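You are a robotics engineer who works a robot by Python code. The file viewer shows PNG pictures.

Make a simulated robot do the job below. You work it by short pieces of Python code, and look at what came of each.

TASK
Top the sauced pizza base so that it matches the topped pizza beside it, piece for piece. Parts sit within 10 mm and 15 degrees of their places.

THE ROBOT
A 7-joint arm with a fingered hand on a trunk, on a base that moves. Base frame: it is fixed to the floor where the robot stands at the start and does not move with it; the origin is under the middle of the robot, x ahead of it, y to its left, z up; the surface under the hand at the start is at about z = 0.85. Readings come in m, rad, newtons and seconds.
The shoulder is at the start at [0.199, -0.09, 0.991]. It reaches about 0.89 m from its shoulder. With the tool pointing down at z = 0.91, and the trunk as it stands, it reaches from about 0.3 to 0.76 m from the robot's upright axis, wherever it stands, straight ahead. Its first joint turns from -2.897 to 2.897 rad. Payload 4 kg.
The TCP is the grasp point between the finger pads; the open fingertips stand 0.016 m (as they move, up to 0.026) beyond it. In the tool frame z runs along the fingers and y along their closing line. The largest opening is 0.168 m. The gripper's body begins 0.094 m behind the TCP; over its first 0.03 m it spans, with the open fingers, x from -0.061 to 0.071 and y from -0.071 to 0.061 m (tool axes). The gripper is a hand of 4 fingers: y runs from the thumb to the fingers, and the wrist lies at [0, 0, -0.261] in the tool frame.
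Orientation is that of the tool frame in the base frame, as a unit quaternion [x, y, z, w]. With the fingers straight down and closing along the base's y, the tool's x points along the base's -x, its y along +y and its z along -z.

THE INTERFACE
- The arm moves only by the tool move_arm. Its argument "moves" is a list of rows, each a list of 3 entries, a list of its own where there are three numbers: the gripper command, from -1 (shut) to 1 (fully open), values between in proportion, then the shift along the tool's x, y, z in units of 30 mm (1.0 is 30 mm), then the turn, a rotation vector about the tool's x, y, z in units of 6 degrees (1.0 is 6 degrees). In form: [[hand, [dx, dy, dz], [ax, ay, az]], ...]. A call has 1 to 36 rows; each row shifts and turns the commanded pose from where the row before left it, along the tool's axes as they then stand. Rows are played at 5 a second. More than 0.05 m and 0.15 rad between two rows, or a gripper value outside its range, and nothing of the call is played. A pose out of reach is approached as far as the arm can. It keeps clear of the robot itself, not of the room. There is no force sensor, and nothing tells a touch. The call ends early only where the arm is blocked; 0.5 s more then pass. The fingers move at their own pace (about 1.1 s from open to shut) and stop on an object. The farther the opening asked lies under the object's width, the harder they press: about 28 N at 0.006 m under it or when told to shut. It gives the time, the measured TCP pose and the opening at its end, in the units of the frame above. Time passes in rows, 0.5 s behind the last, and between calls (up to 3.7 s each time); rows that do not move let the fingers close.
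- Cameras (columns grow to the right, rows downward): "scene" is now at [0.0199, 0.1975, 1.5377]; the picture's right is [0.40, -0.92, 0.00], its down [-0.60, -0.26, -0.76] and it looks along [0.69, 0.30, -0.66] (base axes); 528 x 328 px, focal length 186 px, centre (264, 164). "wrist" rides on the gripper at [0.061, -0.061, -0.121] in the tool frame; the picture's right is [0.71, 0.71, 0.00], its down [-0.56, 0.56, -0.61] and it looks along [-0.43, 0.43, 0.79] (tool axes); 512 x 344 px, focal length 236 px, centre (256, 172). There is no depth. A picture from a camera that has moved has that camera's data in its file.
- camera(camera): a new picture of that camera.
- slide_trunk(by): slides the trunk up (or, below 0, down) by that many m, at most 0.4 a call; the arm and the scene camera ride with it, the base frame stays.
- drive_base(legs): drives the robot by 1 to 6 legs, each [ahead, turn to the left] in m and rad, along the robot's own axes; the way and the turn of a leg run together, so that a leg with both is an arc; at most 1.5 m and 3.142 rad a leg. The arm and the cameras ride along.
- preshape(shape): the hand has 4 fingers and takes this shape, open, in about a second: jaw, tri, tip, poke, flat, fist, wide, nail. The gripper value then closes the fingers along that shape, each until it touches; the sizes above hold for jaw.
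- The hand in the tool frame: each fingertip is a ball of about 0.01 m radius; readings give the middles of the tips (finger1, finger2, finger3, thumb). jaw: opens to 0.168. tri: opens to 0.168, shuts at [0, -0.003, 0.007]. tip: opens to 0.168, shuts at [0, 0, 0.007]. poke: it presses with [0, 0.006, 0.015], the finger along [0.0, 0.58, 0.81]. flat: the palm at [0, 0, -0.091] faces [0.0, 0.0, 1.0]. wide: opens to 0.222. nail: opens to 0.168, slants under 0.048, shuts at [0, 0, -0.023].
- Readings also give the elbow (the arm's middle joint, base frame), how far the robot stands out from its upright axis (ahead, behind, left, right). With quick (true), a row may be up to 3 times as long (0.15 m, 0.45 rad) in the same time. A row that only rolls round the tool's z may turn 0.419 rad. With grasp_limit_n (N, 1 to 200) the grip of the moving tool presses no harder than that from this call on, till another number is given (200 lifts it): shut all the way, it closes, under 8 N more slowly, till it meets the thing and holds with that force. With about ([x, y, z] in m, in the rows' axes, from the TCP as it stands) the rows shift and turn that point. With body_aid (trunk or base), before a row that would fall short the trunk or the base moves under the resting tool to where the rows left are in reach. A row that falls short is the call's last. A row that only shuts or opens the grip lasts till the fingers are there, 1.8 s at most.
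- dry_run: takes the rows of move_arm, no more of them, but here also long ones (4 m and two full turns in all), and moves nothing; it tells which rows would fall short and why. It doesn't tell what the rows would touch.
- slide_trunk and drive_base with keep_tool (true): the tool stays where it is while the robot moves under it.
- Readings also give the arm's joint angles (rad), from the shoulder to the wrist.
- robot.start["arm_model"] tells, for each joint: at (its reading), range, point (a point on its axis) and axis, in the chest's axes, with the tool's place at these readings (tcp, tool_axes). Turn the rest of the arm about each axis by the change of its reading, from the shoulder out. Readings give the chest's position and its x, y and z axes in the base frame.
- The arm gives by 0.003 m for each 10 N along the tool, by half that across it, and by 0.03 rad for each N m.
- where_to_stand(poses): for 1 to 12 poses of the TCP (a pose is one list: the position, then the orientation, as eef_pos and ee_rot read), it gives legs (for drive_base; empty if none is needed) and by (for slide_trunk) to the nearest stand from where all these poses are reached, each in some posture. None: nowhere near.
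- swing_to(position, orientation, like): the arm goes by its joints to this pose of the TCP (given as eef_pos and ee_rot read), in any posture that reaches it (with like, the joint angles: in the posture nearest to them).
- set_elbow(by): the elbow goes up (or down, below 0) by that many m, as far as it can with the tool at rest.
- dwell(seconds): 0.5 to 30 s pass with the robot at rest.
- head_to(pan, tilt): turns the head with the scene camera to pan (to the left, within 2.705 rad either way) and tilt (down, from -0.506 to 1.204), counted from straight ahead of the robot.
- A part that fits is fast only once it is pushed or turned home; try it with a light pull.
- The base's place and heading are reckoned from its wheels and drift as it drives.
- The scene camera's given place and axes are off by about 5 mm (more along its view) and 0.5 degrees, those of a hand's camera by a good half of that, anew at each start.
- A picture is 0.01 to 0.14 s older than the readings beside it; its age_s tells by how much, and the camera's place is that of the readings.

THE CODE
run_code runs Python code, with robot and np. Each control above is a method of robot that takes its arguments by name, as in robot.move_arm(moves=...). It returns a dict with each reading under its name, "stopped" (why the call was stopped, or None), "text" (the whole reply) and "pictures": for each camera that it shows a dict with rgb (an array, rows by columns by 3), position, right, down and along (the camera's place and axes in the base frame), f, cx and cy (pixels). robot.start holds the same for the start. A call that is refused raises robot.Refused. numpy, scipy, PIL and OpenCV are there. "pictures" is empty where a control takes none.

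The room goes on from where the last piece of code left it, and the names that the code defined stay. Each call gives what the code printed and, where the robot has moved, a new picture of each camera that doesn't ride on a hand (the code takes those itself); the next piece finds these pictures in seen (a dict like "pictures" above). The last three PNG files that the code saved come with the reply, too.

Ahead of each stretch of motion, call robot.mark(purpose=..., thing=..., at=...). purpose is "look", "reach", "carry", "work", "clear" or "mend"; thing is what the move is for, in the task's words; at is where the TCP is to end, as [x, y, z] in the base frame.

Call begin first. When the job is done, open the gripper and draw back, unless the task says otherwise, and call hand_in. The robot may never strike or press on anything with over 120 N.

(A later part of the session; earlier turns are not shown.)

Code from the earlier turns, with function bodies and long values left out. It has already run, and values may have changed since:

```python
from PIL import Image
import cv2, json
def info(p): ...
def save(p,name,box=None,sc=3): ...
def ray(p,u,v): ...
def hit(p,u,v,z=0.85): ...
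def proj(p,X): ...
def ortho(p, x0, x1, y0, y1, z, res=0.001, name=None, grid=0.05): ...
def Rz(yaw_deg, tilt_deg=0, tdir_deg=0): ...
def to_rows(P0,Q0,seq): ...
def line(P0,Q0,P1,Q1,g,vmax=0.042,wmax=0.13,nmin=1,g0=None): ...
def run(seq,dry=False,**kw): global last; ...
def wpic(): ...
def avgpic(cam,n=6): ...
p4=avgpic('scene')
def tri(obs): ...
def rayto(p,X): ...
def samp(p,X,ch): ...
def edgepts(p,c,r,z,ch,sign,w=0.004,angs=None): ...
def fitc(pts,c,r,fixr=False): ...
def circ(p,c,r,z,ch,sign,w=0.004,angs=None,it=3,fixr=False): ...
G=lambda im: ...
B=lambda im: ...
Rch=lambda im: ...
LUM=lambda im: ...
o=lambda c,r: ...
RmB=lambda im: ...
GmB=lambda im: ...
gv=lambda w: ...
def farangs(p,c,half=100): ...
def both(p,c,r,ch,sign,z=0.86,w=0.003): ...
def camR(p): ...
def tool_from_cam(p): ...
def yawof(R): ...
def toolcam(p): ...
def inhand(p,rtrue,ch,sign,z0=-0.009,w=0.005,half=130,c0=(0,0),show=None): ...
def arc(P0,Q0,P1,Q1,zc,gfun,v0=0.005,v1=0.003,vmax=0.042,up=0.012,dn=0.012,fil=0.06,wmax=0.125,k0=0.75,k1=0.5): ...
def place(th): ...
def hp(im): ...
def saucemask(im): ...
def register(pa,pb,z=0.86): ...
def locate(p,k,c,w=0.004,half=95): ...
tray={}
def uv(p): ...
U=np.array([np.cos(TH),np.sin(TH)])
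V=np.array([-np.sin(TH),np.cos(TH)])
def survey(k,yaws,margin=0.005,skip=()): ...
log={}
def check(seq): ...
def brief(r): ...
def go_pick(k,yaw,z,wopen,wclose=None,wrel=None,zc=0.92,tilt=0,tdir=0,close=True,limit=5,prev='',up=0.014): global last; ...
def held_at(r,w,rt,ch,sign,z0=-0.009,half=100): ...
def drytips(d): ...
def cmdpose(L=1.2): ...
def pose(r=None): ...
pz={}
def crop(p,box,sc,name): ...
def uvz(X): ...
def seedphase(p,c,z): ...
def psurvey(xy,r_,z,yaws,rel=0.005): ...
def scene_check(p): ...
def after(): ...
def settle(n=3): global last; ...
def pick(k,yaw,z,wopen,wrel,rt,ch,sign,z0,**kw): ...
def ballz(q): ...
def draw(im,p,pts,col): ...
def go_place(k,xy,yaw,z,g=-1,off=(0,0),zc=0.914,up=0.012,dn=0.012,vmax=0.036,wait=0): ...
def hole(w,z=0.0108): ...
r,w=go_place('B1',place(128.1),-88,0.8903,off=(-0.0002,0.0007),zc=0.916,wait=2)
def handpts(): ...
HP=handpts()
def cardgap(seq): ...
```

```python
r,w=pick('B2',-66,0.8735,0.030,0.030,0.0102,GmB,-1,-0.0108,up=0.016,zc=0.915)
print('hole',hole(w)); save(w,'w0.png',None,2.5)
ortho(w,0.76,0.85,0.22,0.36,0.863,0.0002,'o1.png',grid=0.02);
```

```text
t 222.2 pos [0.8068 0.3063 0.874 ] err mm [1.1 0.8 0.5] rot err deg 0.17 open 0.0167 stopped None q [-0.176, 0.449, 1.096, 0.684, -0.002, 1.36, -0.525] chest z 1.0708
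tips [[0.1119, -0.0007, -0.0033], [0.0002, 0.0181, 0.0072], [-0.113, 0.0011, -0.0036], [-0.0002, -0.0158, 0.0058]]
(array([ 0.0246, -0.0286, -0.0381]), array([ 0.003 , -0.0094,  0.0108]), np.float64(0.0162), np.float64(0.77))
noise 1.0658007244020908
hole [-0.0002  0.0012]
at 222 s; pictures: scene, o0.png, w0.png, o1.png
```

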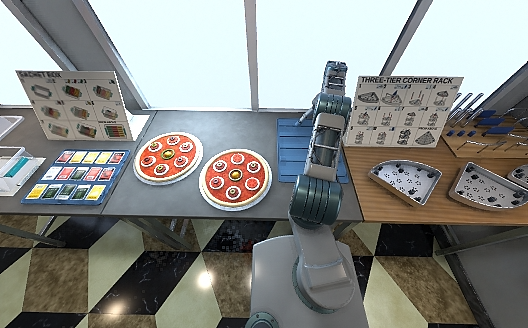

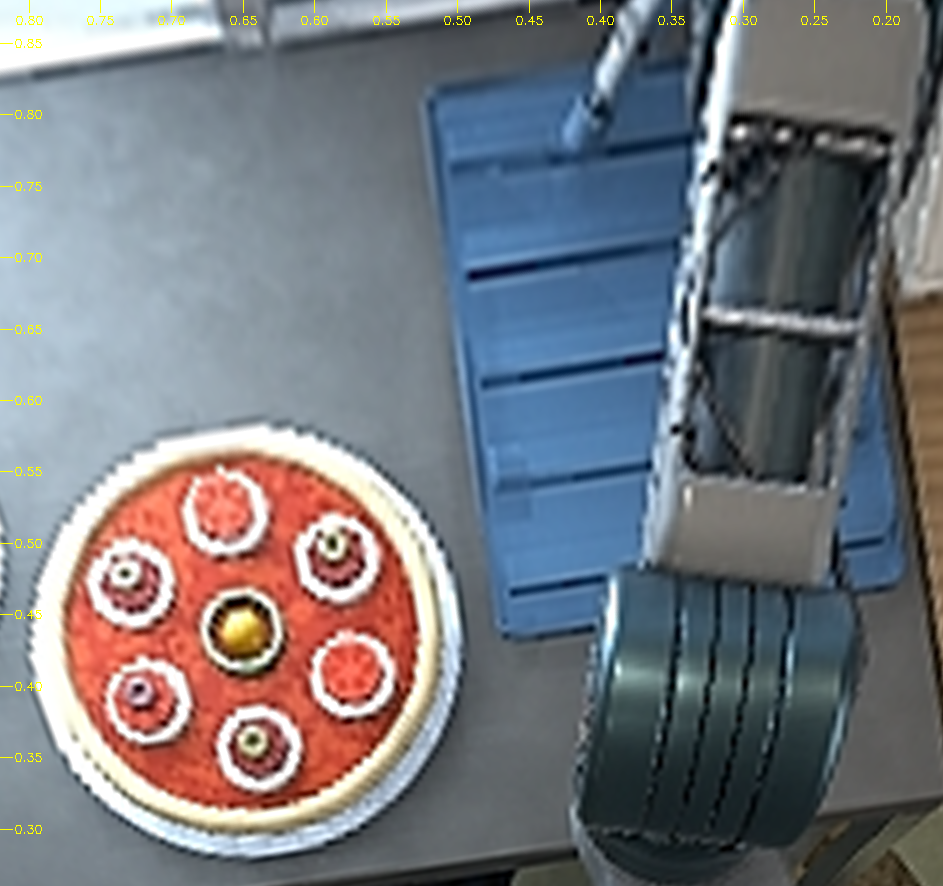

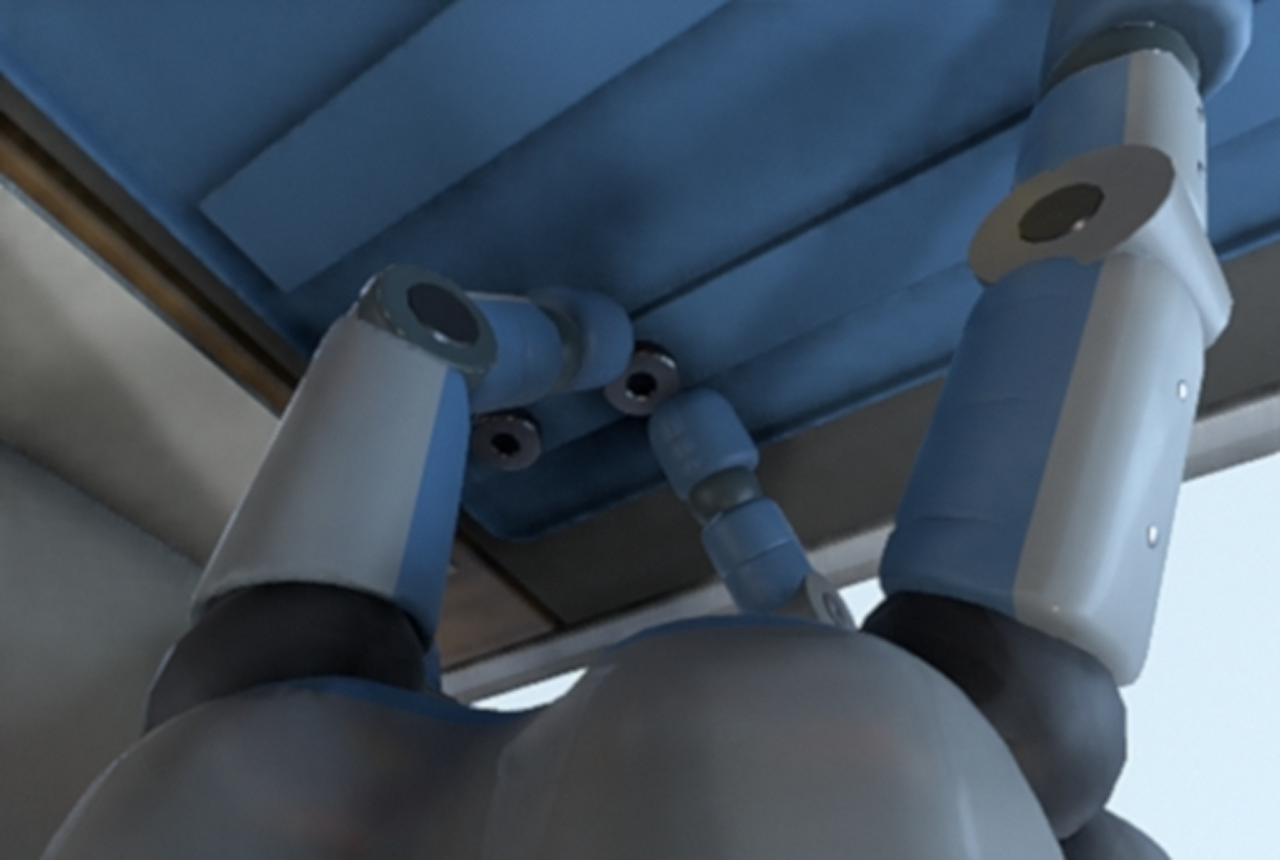

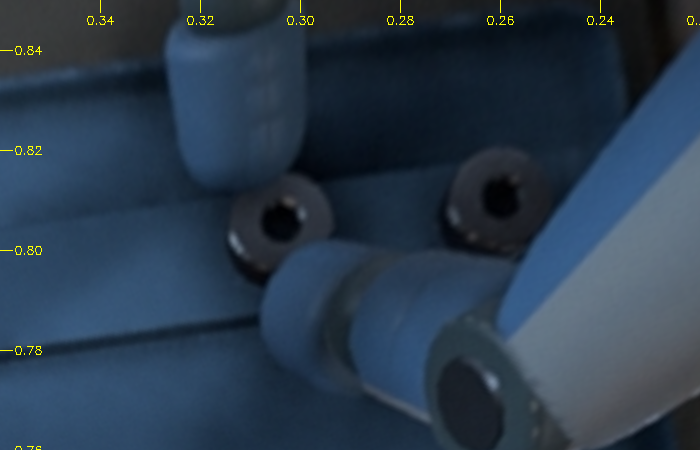

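```python
wB2=w
for px in [(0,440),(100,497),(203,565),(0,178),(140,297),(278,415),(455,570)]:
    print(px,uvz(hit(w,px[0]/2.5-0.3,px[1]/2.5-0.3,0.856)))
g=np.clip((w['rgb'].astype(float)/255)**0.6*300,0,255).astype(np.uint8); save(g,'o0.png',(0,60,240,344),4)
ww=dict(w); ww['rgb']=g; ortho(ww,0.70,0.98,0.05,0.33,0.856,0.0003,'o1.png',grid=0.02);
```

```text
(0, 440) [0.767 0.007 0.856]
(100, 497) [0.796 0.009 0.856]
(203, 565) [0.835 0.008 0.856]
(0, 178) [0.726 0.087 0.856]
(140, 297) [0.759 0.087 0.856]
(278, 415) [0.802 0.087 0.856]
(455, 570) [0.882 0.086 0.856]
at 222 s; pictures: o0.png, o1.png
```

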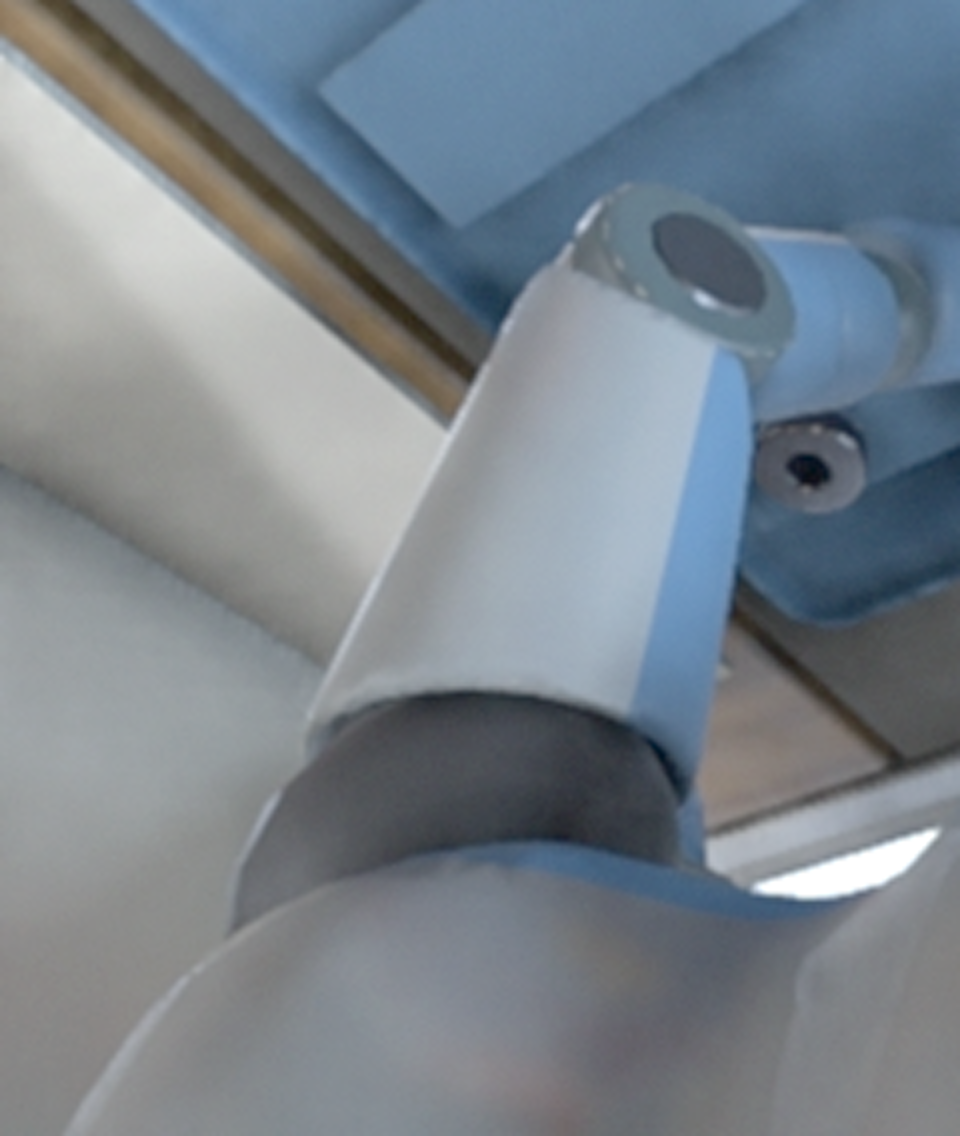

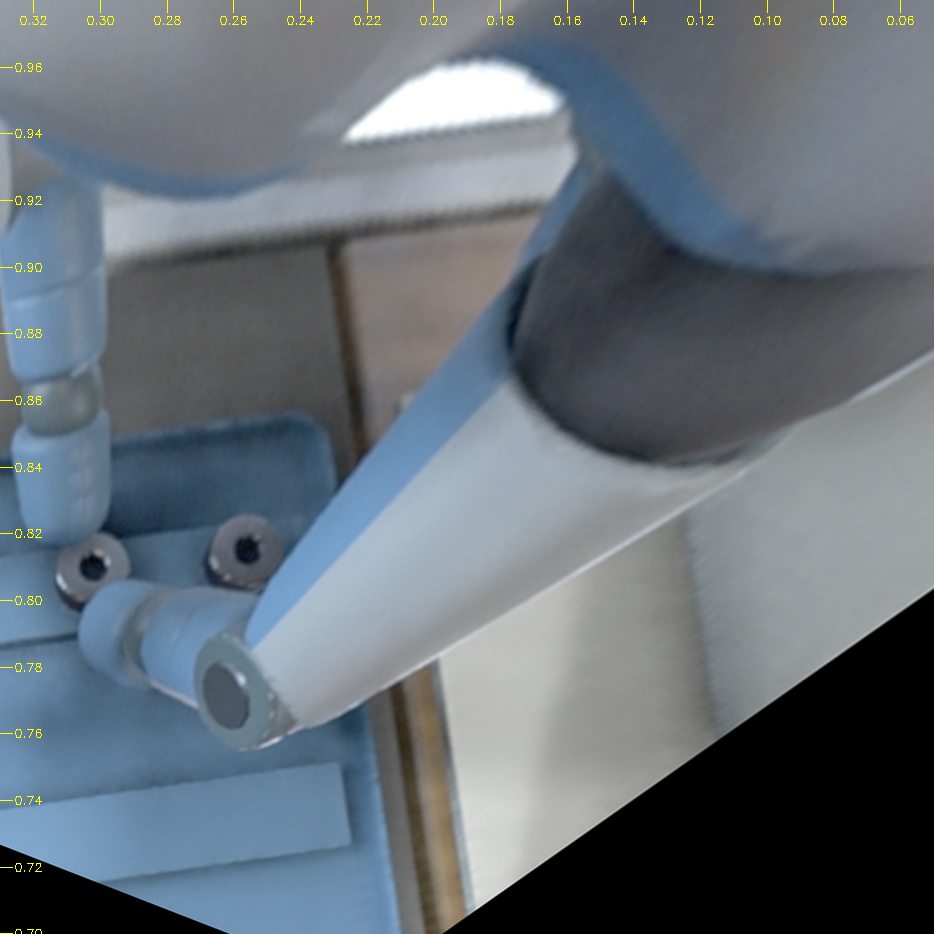

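```python
tray.pop('B2'); tray['B3']=np.array([0.8113,0.2613])
psurvey(place(8.1),0.0105,0.8903,[-78,-74])
r,w=go_place('B2',place(8.1),-78,0.8903,off=(-0.0005,0.001),zc=0.914,wait=1)
print('hole',hole(w))
pz['B2']=(place(8.1),0.0105,0.877)
```

```text
-78 tips 0.3 T3 side 6.7 crust
-74 tips 0.3 T3 side 7.8 crust
t 226.7 pos [0.5143 0.6544 0.8934] err mm [ 0.9 -0.   3.1] rot err deg 0.39 open 0.0149 stopped None q [-1.213, 0.916, 0.473, 1.705, -0.005, 0.958, 0.248] chest z 1.0705
tips [[0.103, -0.0002, 0.0022], [-0.0004, 0.016, 0.0058], [-0.1024, 0.0004, 0.0028], [0.0002, -0.0157, 0.0065]]
hole [-0.      0.0008]
at 227 s; pictures: scene, w0.png
```

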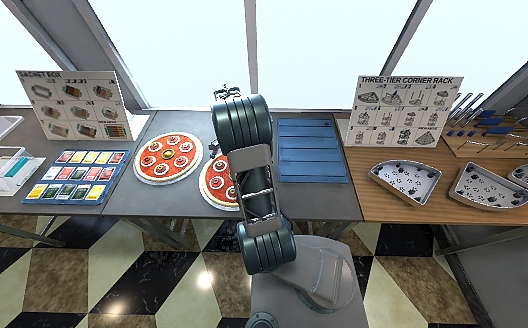

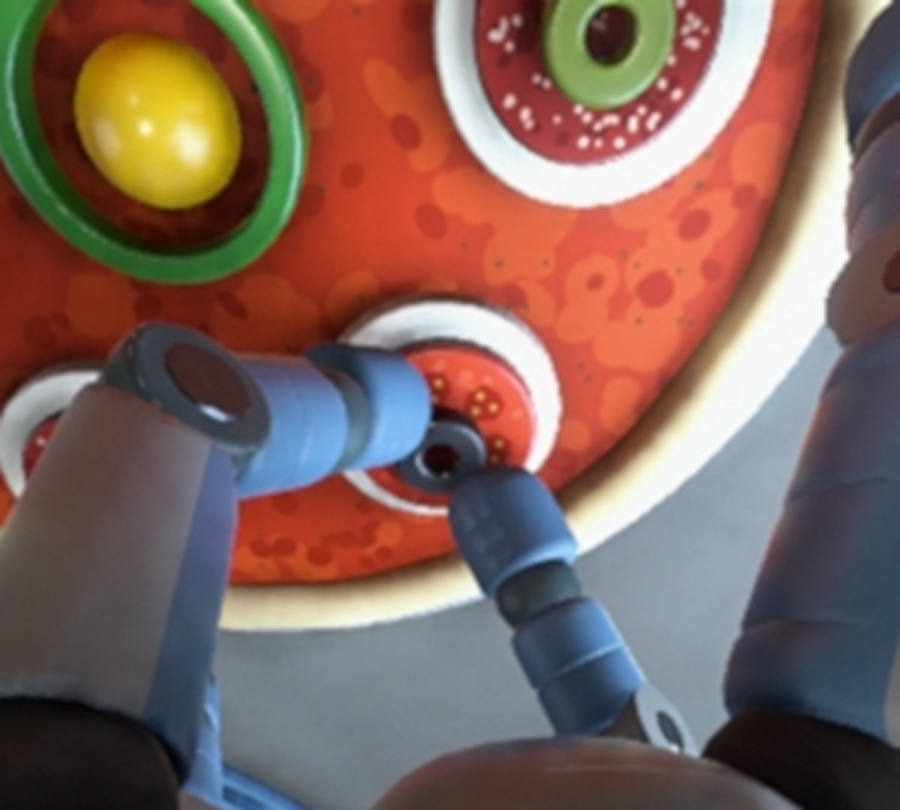

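```python
P,Qc=pose(); s1=arc(P,Qc,np.array([*tray['B3'],0.8737]),Rz(-60),0.913,0,up=0.016,dn=0.016)
g_=cardgap(s1); vmin=min(((p+R.apply(HP[:,:3]))[:,:2]@V-HP[:,3]).min() for _,p,R in s1); print(g_,vmin)
assert g_[0]>0.012 and vmin>0.015
r,w=pick('B3',-60,0.8737,0.030,0.030,0.0102,GmB,-1,-0.0108,up=0.016,zc=0.913)
print('hole',hole(w)); save(w,'w0.png',None,2.5)
```

```text
(np.float64(0.0154), 16, [0.0, 0.0, -0.232]) 0.018328316806909606
t 233.3 pos [0.8117 0.2623 0.8735] err mm [ 0.4  1.  -0.2] rot err deg 0.43 open 0.0166 stopped None q [-0.077, 0.405, 1.138, 0.606, -0.028, 1.396, -0.663] chest z 1.0698
tips [[0.1128, 0.001, -0.0039], [-0.0001, 0.0163, 0.0064], [-0.1131, 0.0004, -0.0027], [-0.0001, -0.0163, 0.0057]]
(array([ 0.0213, -0.0269, -0.0349]), array([ 0.0002, -0.0088,  0.0108]), np.float64(0.0156), np.float64(0.47))
noise 1.0659510045069844
hole [-0.0002  0.0004]
at 233 s; pictures: scene, o0.png, w0.png
```

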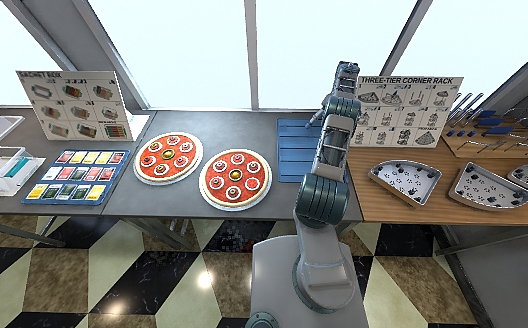

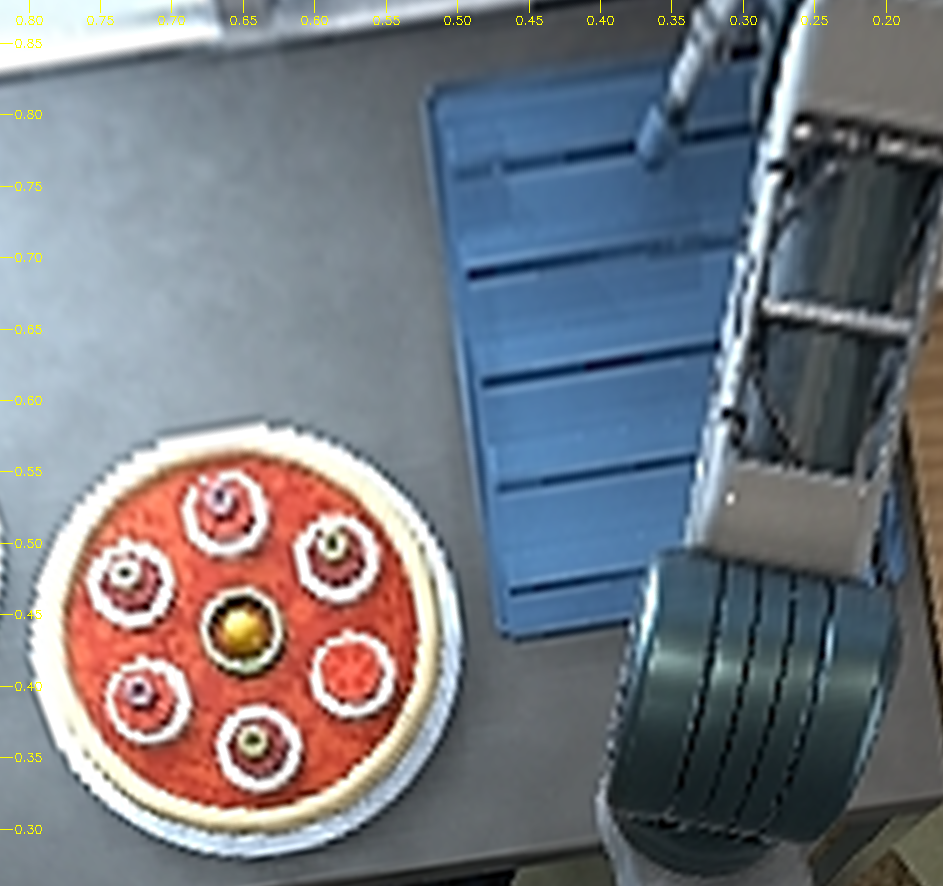

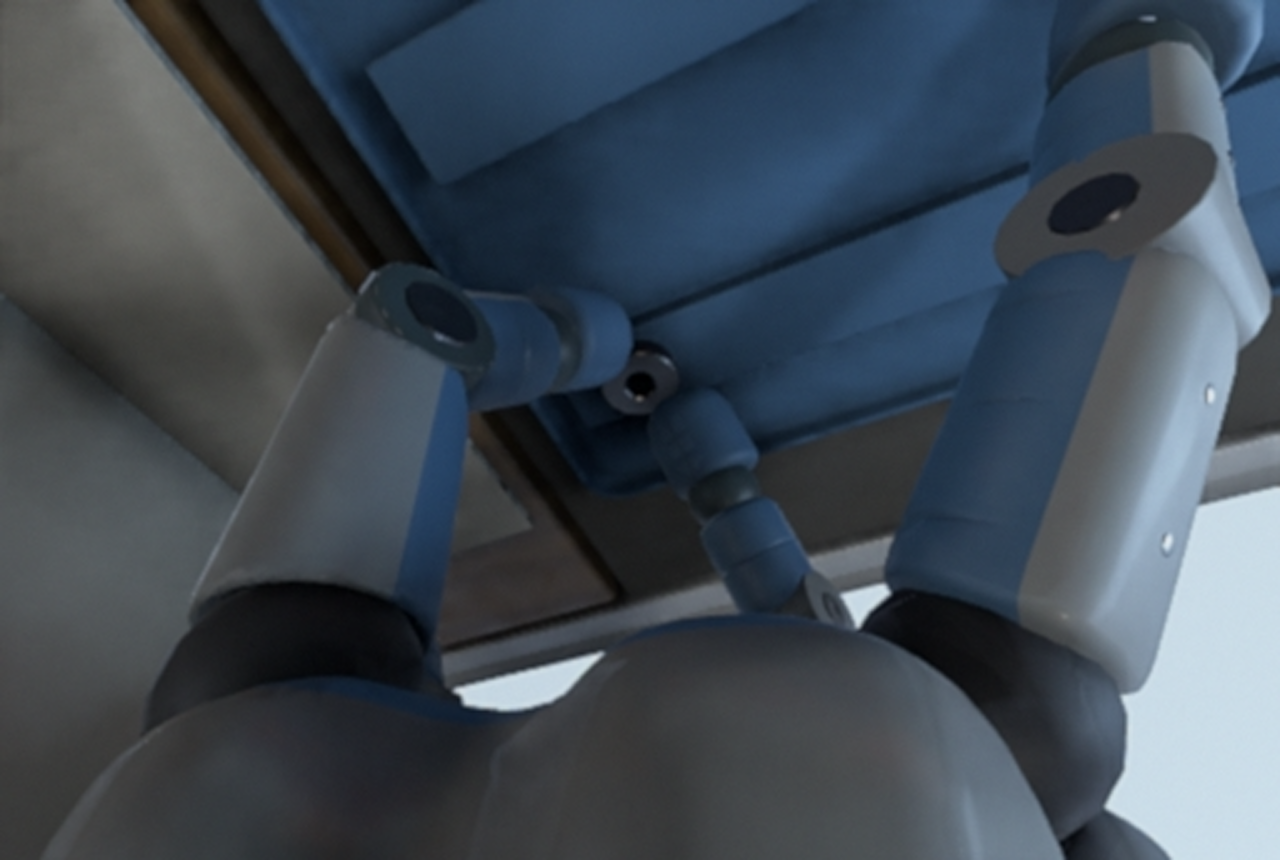

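```python
P,Qc=pose(); s1=arc(P,Qc,np.array([*place(248.1),0.891]),Rz(-78),0.913,0); g_=cardgap(s1); print(g_); assert g_[0]>0.012
psurvey(place(248.1),0.0105,0.891,[-78])
tray.pop('B3')
r,w=go_place('B3',place(248.1),-78,0.891,off=(-0.0005,0.0005),zc=0.913,wait=1)
print('hole',hole(w))
```

```text
(np.float64(0.0153), 0, [0.0, 0.0, -0.232])
-78 tips 1.0 T2 side 13.7 M2
t 237.9 pos [0.4035 0.5683 0.8932] err mm [2.1 2.  2.2] rot err deg 0.27 open 0.0001 stopped None q [-1.358, 1.201, 0.099, 2.241, 0.0, 0.798, 0.101] chest z 1.0705
tips [[0.1021, 0.0, 0.0031], [0.0002, 0.0082, 0.0071], [-0.1012, -0.0006, 0.0029], [0.0003, -0.0069, 0.007]]
hole [0.0044 0.006 ]
at 238 s; pictures: scene, w0.png
```

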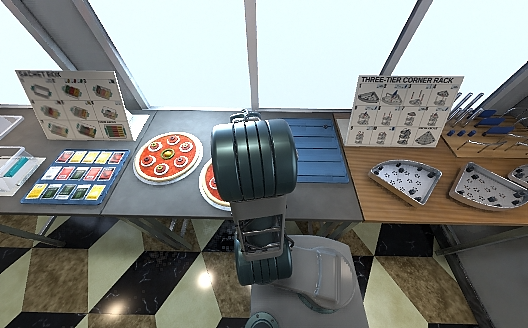

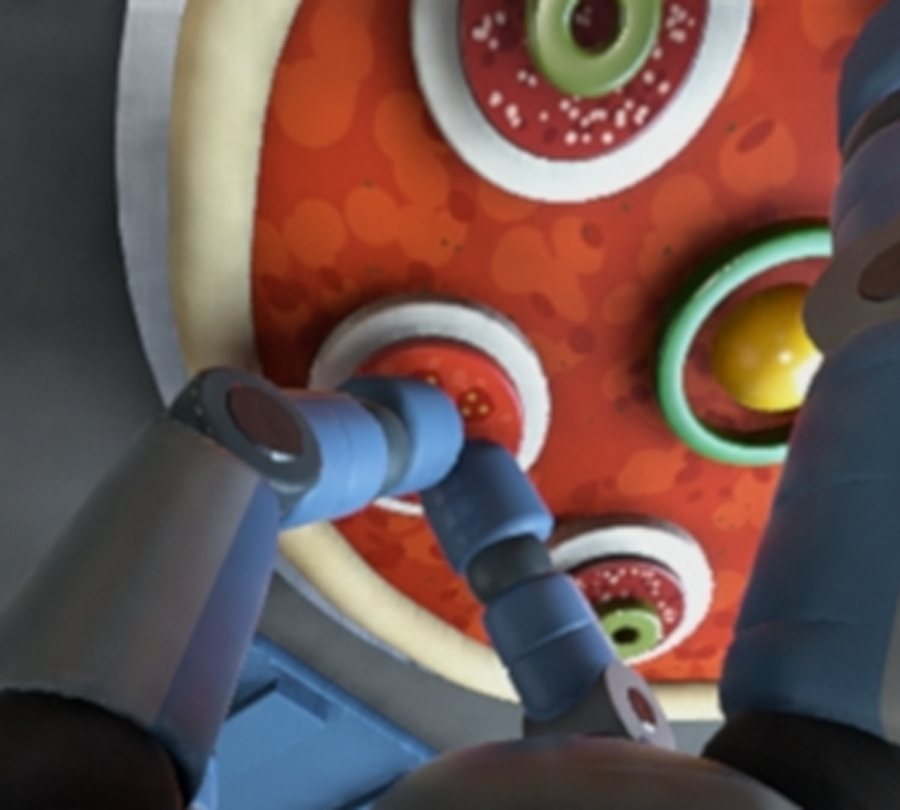

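```python
p=avgpic('scene',6); a=ortho(p,0.70,0.88,0.19,0.40,0.86,0.0003); b=ortho(p4,0.70,0.88,0.19,0.40,0.86,0.0003)
Image.fromarray(np.hstack([a,b])).save('o1.png'); ortho(p,0.42,0.92,0.10,0.56,0.86,0.0005,'o0.png');
print(circ(p,(0.813,0.2636),0.0105,0.86,LUM,1,0.006,it=3,fixr=True))
```

```text
noise 1.0672987787915382
(array([0.8169, 0.2665, 0.0105]), np.float64(1.29))
at 238 s; pictures: o1.png, o0.png
```

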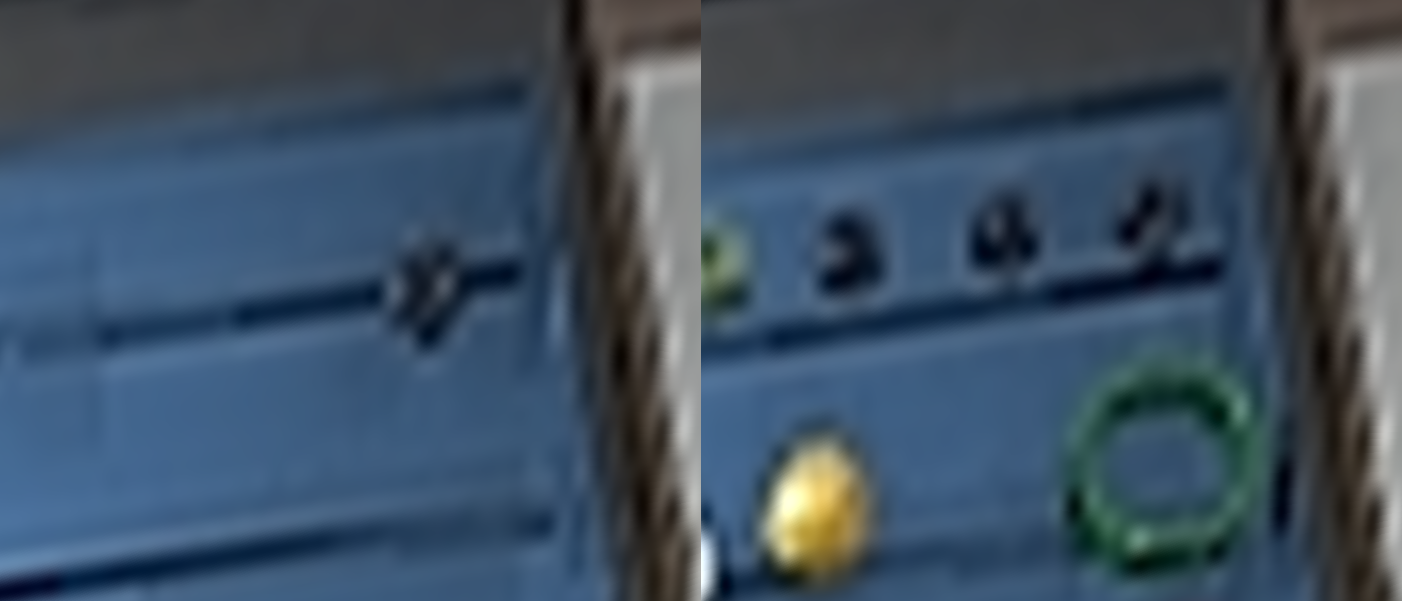

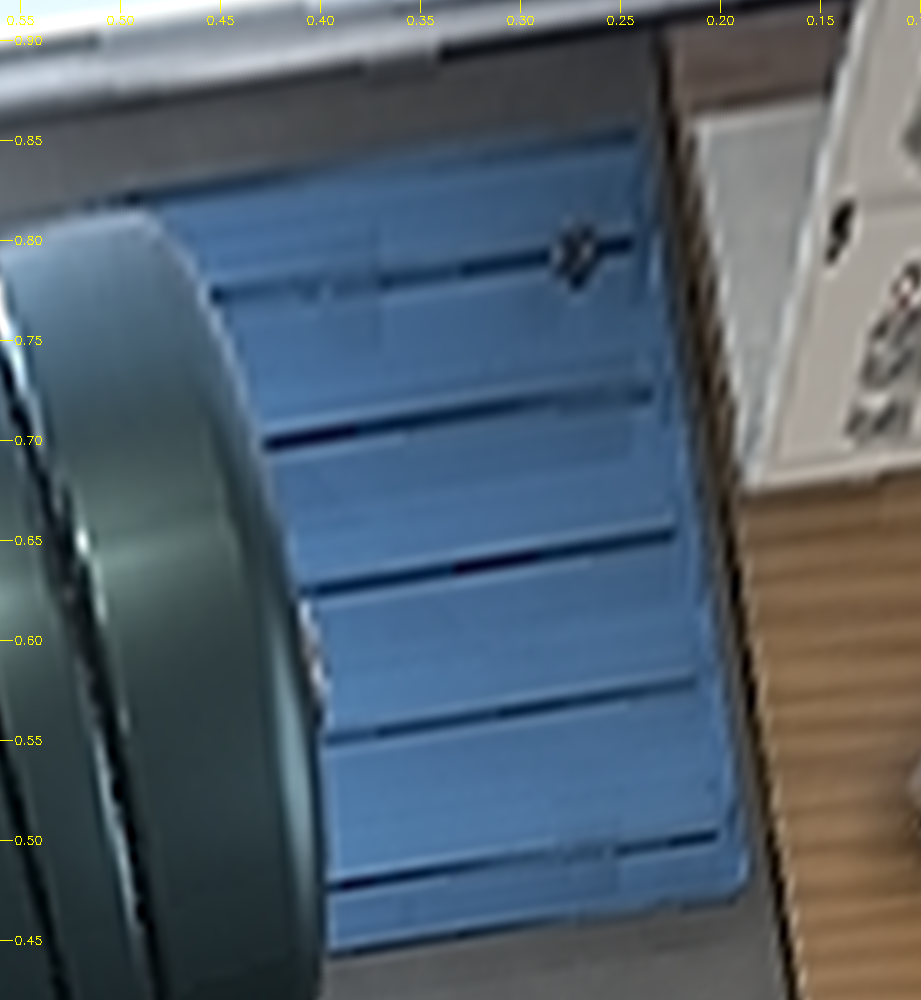

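```python
P,Qc=pose(); tg=np.array([*(0.838*U+0.155*V),0.898])
s1=arc(P,Qc,tg,Rz(-72),0.912,lambda h:-1 if h<0.03 else gv(0.056),up=0.012,dn=0.004,v1=0.004)
g_=cardgap(s1); vmin=min(((p+R.apply(HP[:,:3]))[:,:2]@V-HP[:,3]).min() for _,p,R in s1); print(g_,vmin,tg)
assert g_[0]>0.014 and vmin>0.018
check(s1); robot.mark(purpose='mend',thing='black olive that slipped back into the tray',at=[*tg[:2].tolist(),0.873])
r=run(s1); brief(r)
w=avgpic('wrist',4); g=np.clip((w['rgb'].astype(float)/255)**0.7*330,0,255).astype(np.uint8); ww=dict(w); ww['rgb']=g
save(g,'w0.png',(190,70,320,200),8); ortho(ww,0.76,0.85,0.22,0.32,0.86,0.0001,'o1.png',grid=0.01);
```

```text
(np.float64(0.026), 10, [-0.124, 0.0, -0.013]) 0.02184644355680798 [0.80780013 0.2715289  0.898     ]
t 241.9 pos [0.8087 0.2719 0.8975] err mm [ 0.9  0.4 -0.5] rot err deg 0.33 open 0.0547 stopped None q [-0.075, 0.382, 1.087, 0.616, -0.016, 1.44, -0.452] chest z 1.0707
tips [[0.1233, 0.0003, -0.0126], [-0.0001, 0.0371, 0.0078], [-0.1241, -0.0004, -0.013], [-0.0003, -0.0377, 0.0075]]
noise 2.8894932182271567
at 242 s; pictures: scene, w0.png, o1.png
```

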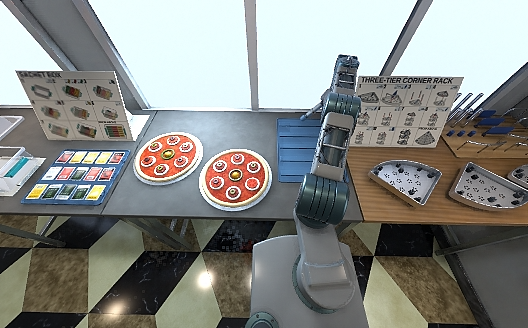

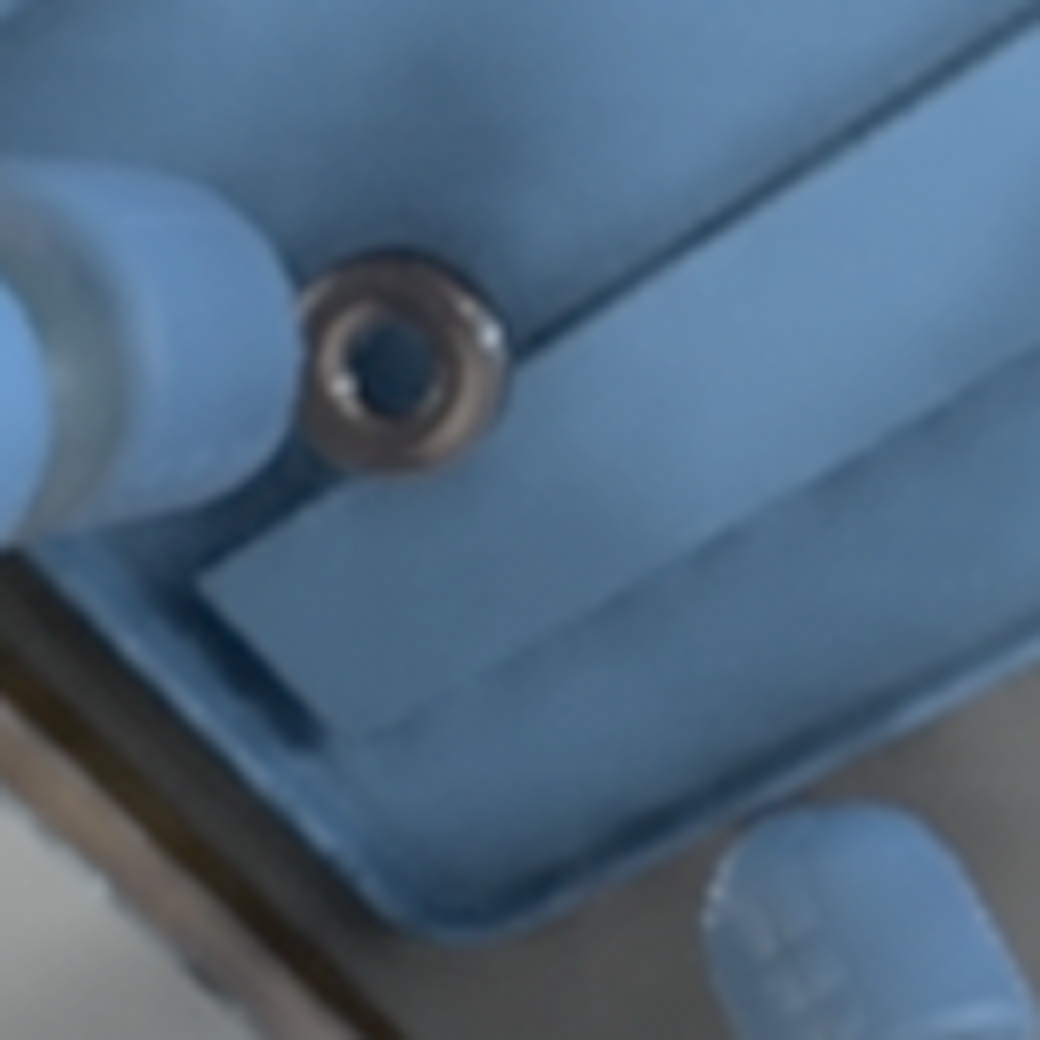

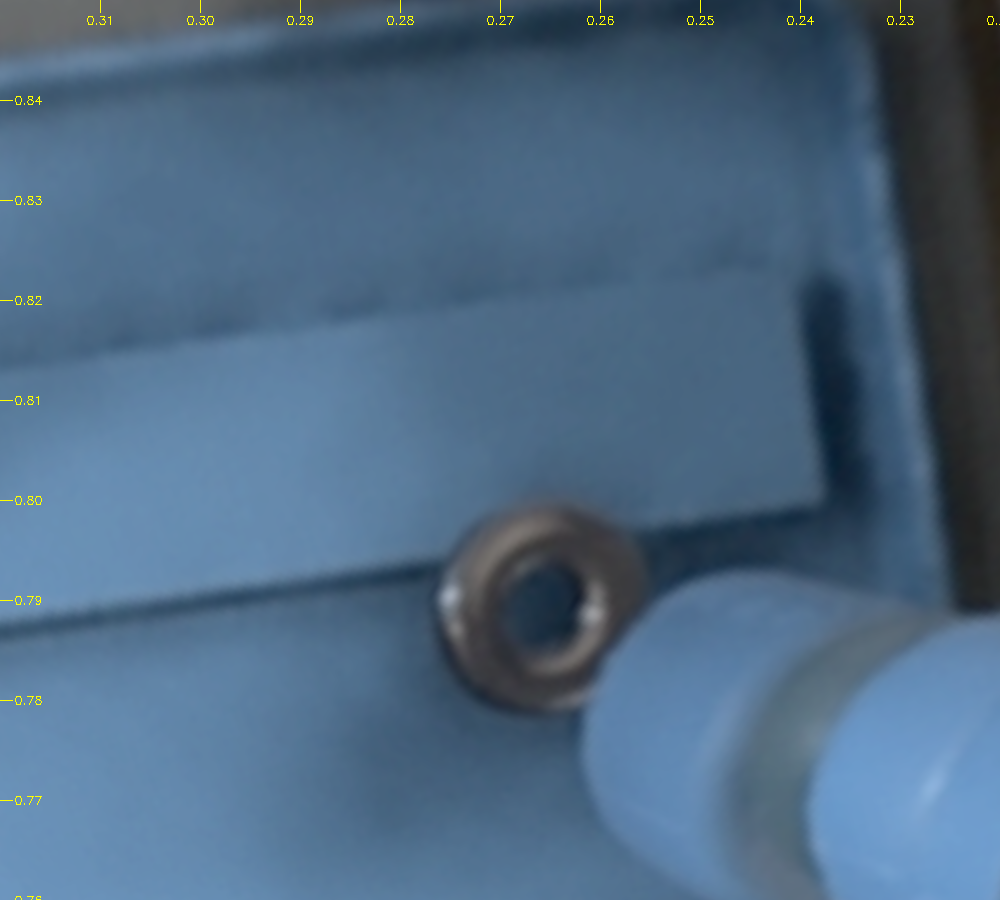

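```python
a,b=tool_from_cam(w); P,Qc=pose(); print(a,P); corr=0.5*(P[:2]-a[:2])
ol=np.array([0.7892,0.2657])+corr; e=np.array([np.cos(np.radians(18)),np.sin(np.radians(18))])
fin=ol+e*((0.8387+corr@U-ol@U)/(e@U)); st=fin-0.007*e; print(uv(ol),uv(fin),uv(st))
z=0.8728
seq=line(P,Qc,np.array([*st,z]),Rz(-72),gv(0.055),vmax=0.007,nmin=5)
seq+=[seq[-1]]
for f,wd in ((0.3,0.049),(0.65,0.042),(1.0,0.035),(1.0,0.029)): seq.append((gv(wd),np.array([*(st+(fin-st)*f),z]),Rz(-72)))
print(cardgap(seq)); check(seq)
r=run(seq,grasp_limit_n=5); brief(r)
w=avgpic('wrist',4); g=np.clip((w['rgb'].astype(float)/255)**0.7*330,0,255).astype(np.uint8); ww=dict(w); ww['rgb']=g
save(g,'w0.png',(190,85,320,215),8); ortho(ww,0.76,0.85,0.22,0.32,0.863,0.0001,'o1.png',grid=0.01); print(hole(w,0.010))
```

```text
[0.80717981 0.2705842  0.89810153] [0.80782279 0.27258977 0.89817502]
[0.81922371 0.15279751] [0.83915958 0.15627688] [0.83226381 0.15507338]
(np.float64(0.0261), 5, [0.0, 0.0, -0.232])
t 245.7 pos [0.8078 0.2732 0.8741] err mm [-1.   0.2  1.3] rot err deg 0.35 open 0.03 stopped None q [-0.117, 0.435, 1.129, 0.627, -0.009, 1.388, -0.466] chest z 1.0715
tips [[0.1048, 0.0003, 0.0019], [0.0002, 0.0183, 0.0035], [-0.1062, 0.0001, 0.0013], [0.0001, -0.0223, 0.004]]
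noise 1.767916542485525
[ 0.0016 -0.0058]
at 246 s; pictures: scene, w0.png, o1.png
```

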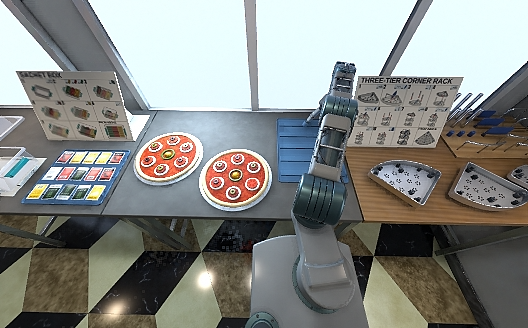

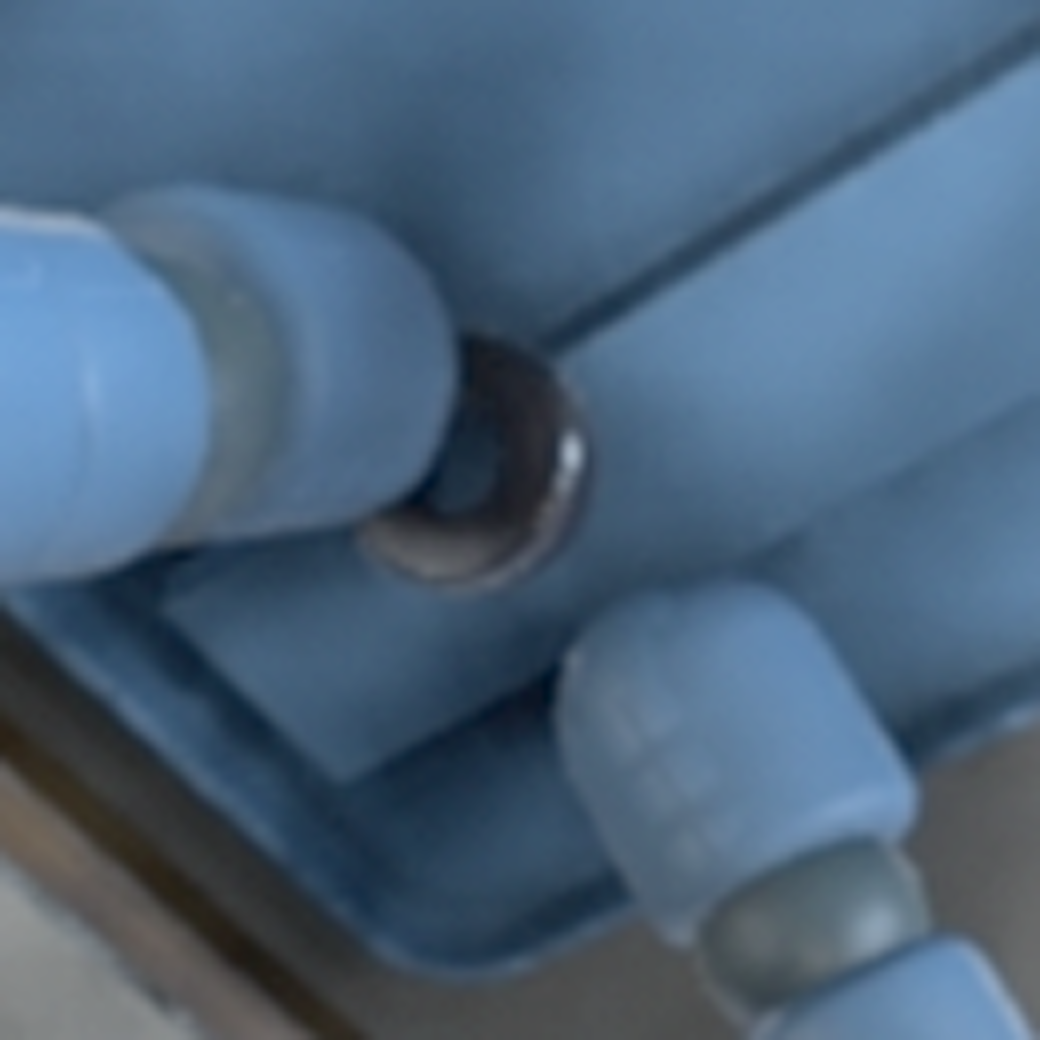

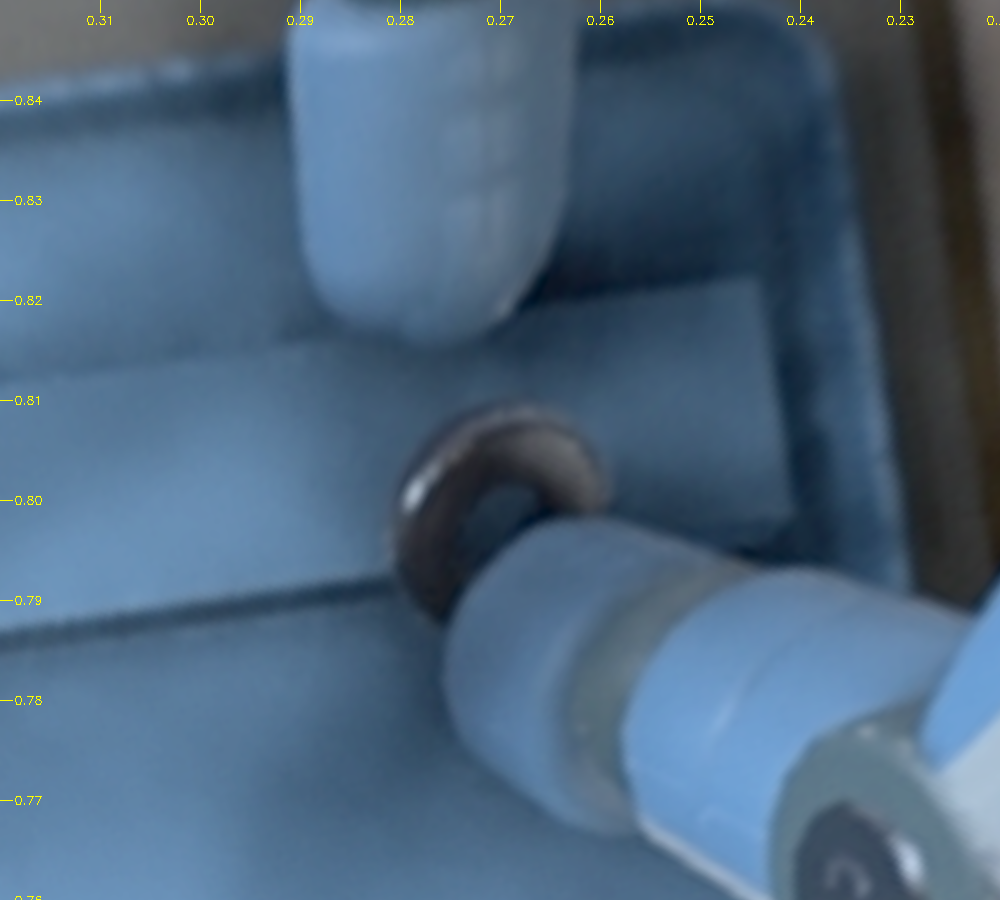

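```python
def bright(w):
    ww=dict(w); ww['rgb']=np.clip((w['rgb'].astype(float)/255)**0.7*330,0,255).astype(np.uint8); return ww
def closeup(z=0.863):
    w=avgpic('wrist',4); ww=bright(w)
    save(ww,'w0.png',(190,85,320,215),8); ortho(ww,0.76,0.85,0.22,0.32,z,0.0001,'o1.png',grid=0.01); a,b=tool_from_cam(w); print('cam tcp',a.round(4),'cmd',pose()[0].round(4)); return w
P,Qc=pose()
r=run([(gv(0.046),P,Qc)]); brief(r)
w=closeup()
```

```text
t 246.7 pos [0.8082 0.2733 0.8736] err mm [-0.6  1.   0.9] rot err deg 0.27 open 0.0477 stopped None q [-0.117, 0.435, 1.129, 0.627, -0.01, 1.386, -0.466] chest z 1.0714
tips [[0.1241, 0.0008, -0.013], [0.0006, 0.0326, 0.0058], [-0.1235, 0.0004, -0.0122], [0.0004, -0.0332, 0.0062]]
noise 1.107451196631919
cam tcp [0.81   0.2732 0.8724] cmd [0.8085 0.2721 0.8732]
at 247 s; pictures: scene, w0.png, o1.png
```

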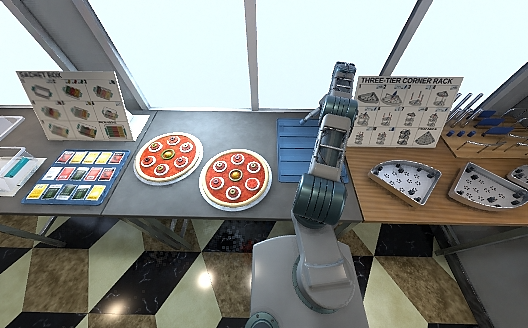

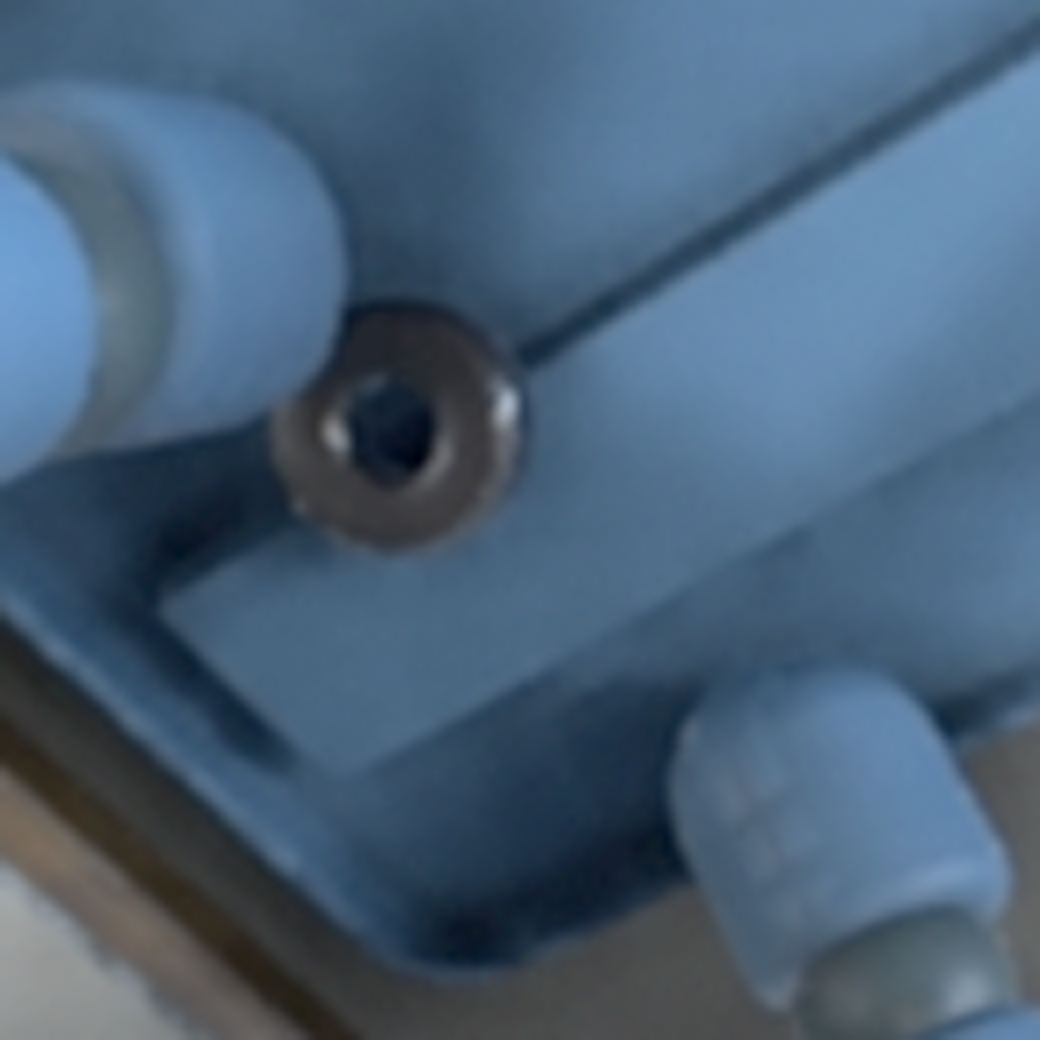

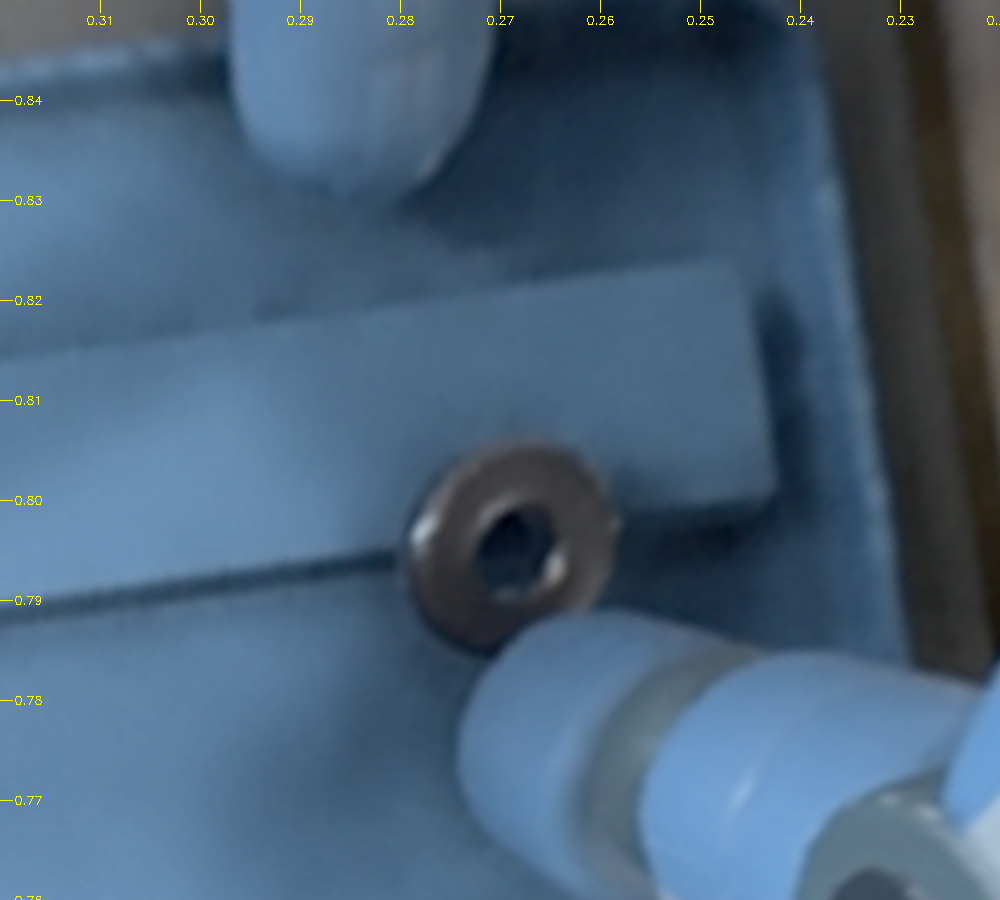

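```python
P,Qc=pose(); Q1=Rz(-72); pt=lambda u,v,z:np.array([*(u*U+v*V),z]); u0,v0_=uv(P[:2])
seq=[(gv(0.046),pt(u0,v0_,0.880),Q1),(gv(0.046),pt(u0,v0_,0.8875),Q1),(gv(0.03),pt(u0-0.004,0.154,0.8895),Q1),(gv(0.002),pt(0.829,0.1525,0.8895),Q1),(gv(0.002),pt(0.8255,0.152,0.8885),Q1),
     (gv(0.002),pt(0.8255,0.152,0.8855),Q1),(gv(0.002),pt(0.8255,0.152,0.883),Q1),(gv(0.002),pt(0.8255,0.152,0.8812),Q1),(gv(0.002),pt(0.8255,0.152,0.8808),Q1)]
for u in (0.828,0.832,0.836,0.839,0.8405,0.8405): seq.append((gv(0.002),pt(u,0.152+(u-0.8255)*0.15,0.8808),Q1))
seq+=[(gv(0.002),pt(0.8405,0.1542,0.884),Q1),(gv(0.002),pt(0.8405,0.1542,0.887),Q1),(gv(0.031),pt(0.8403,0.1542,0.887),Q1)]
g_=cardgap(seq); vmin=min(((p+R.apply(HP[:,:3]))[:,:2]@V-HP[:,3]).min() for _,p,R in seq); print(g_,vmin); assert g_[0]>0.014 and vmin>0.017
check(seq); robot.mark(purpose='mend',thing='black olive, back onto its rib',at=seq[-1][1].tolist())
r=run(seq,grasp_limit_n=200); brief(r)
w=closeup()
```

```text
(np.float64(0.022), 4, [0.0, 0.0, -0.117]) 0.018846443556807972
t 251.0 pos [0.8089 0.272  0.887 ] err mm [-1.3  0.9  0. ] rot err deg 0.26 open 0.0293 stopped None q [-0.086, 0.394, 1.117, 0.606, -0.014, 1.421, -0.456] chest z 1.0714
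tips [[0.1241, 0.0008, -0.013], [-0.0009, 0.0234, 0.0075], [-0.1235, 0.0004, -0.0122], [-0.0002, -0.0246, 0.0065]]
noise 2.003978636945119
cam tcp [0.811  0.2712 0.886 ] cmd [0.8102 0.2716 0.8872]
at 251 s; pictures: scene, w0.png, o1.png
```

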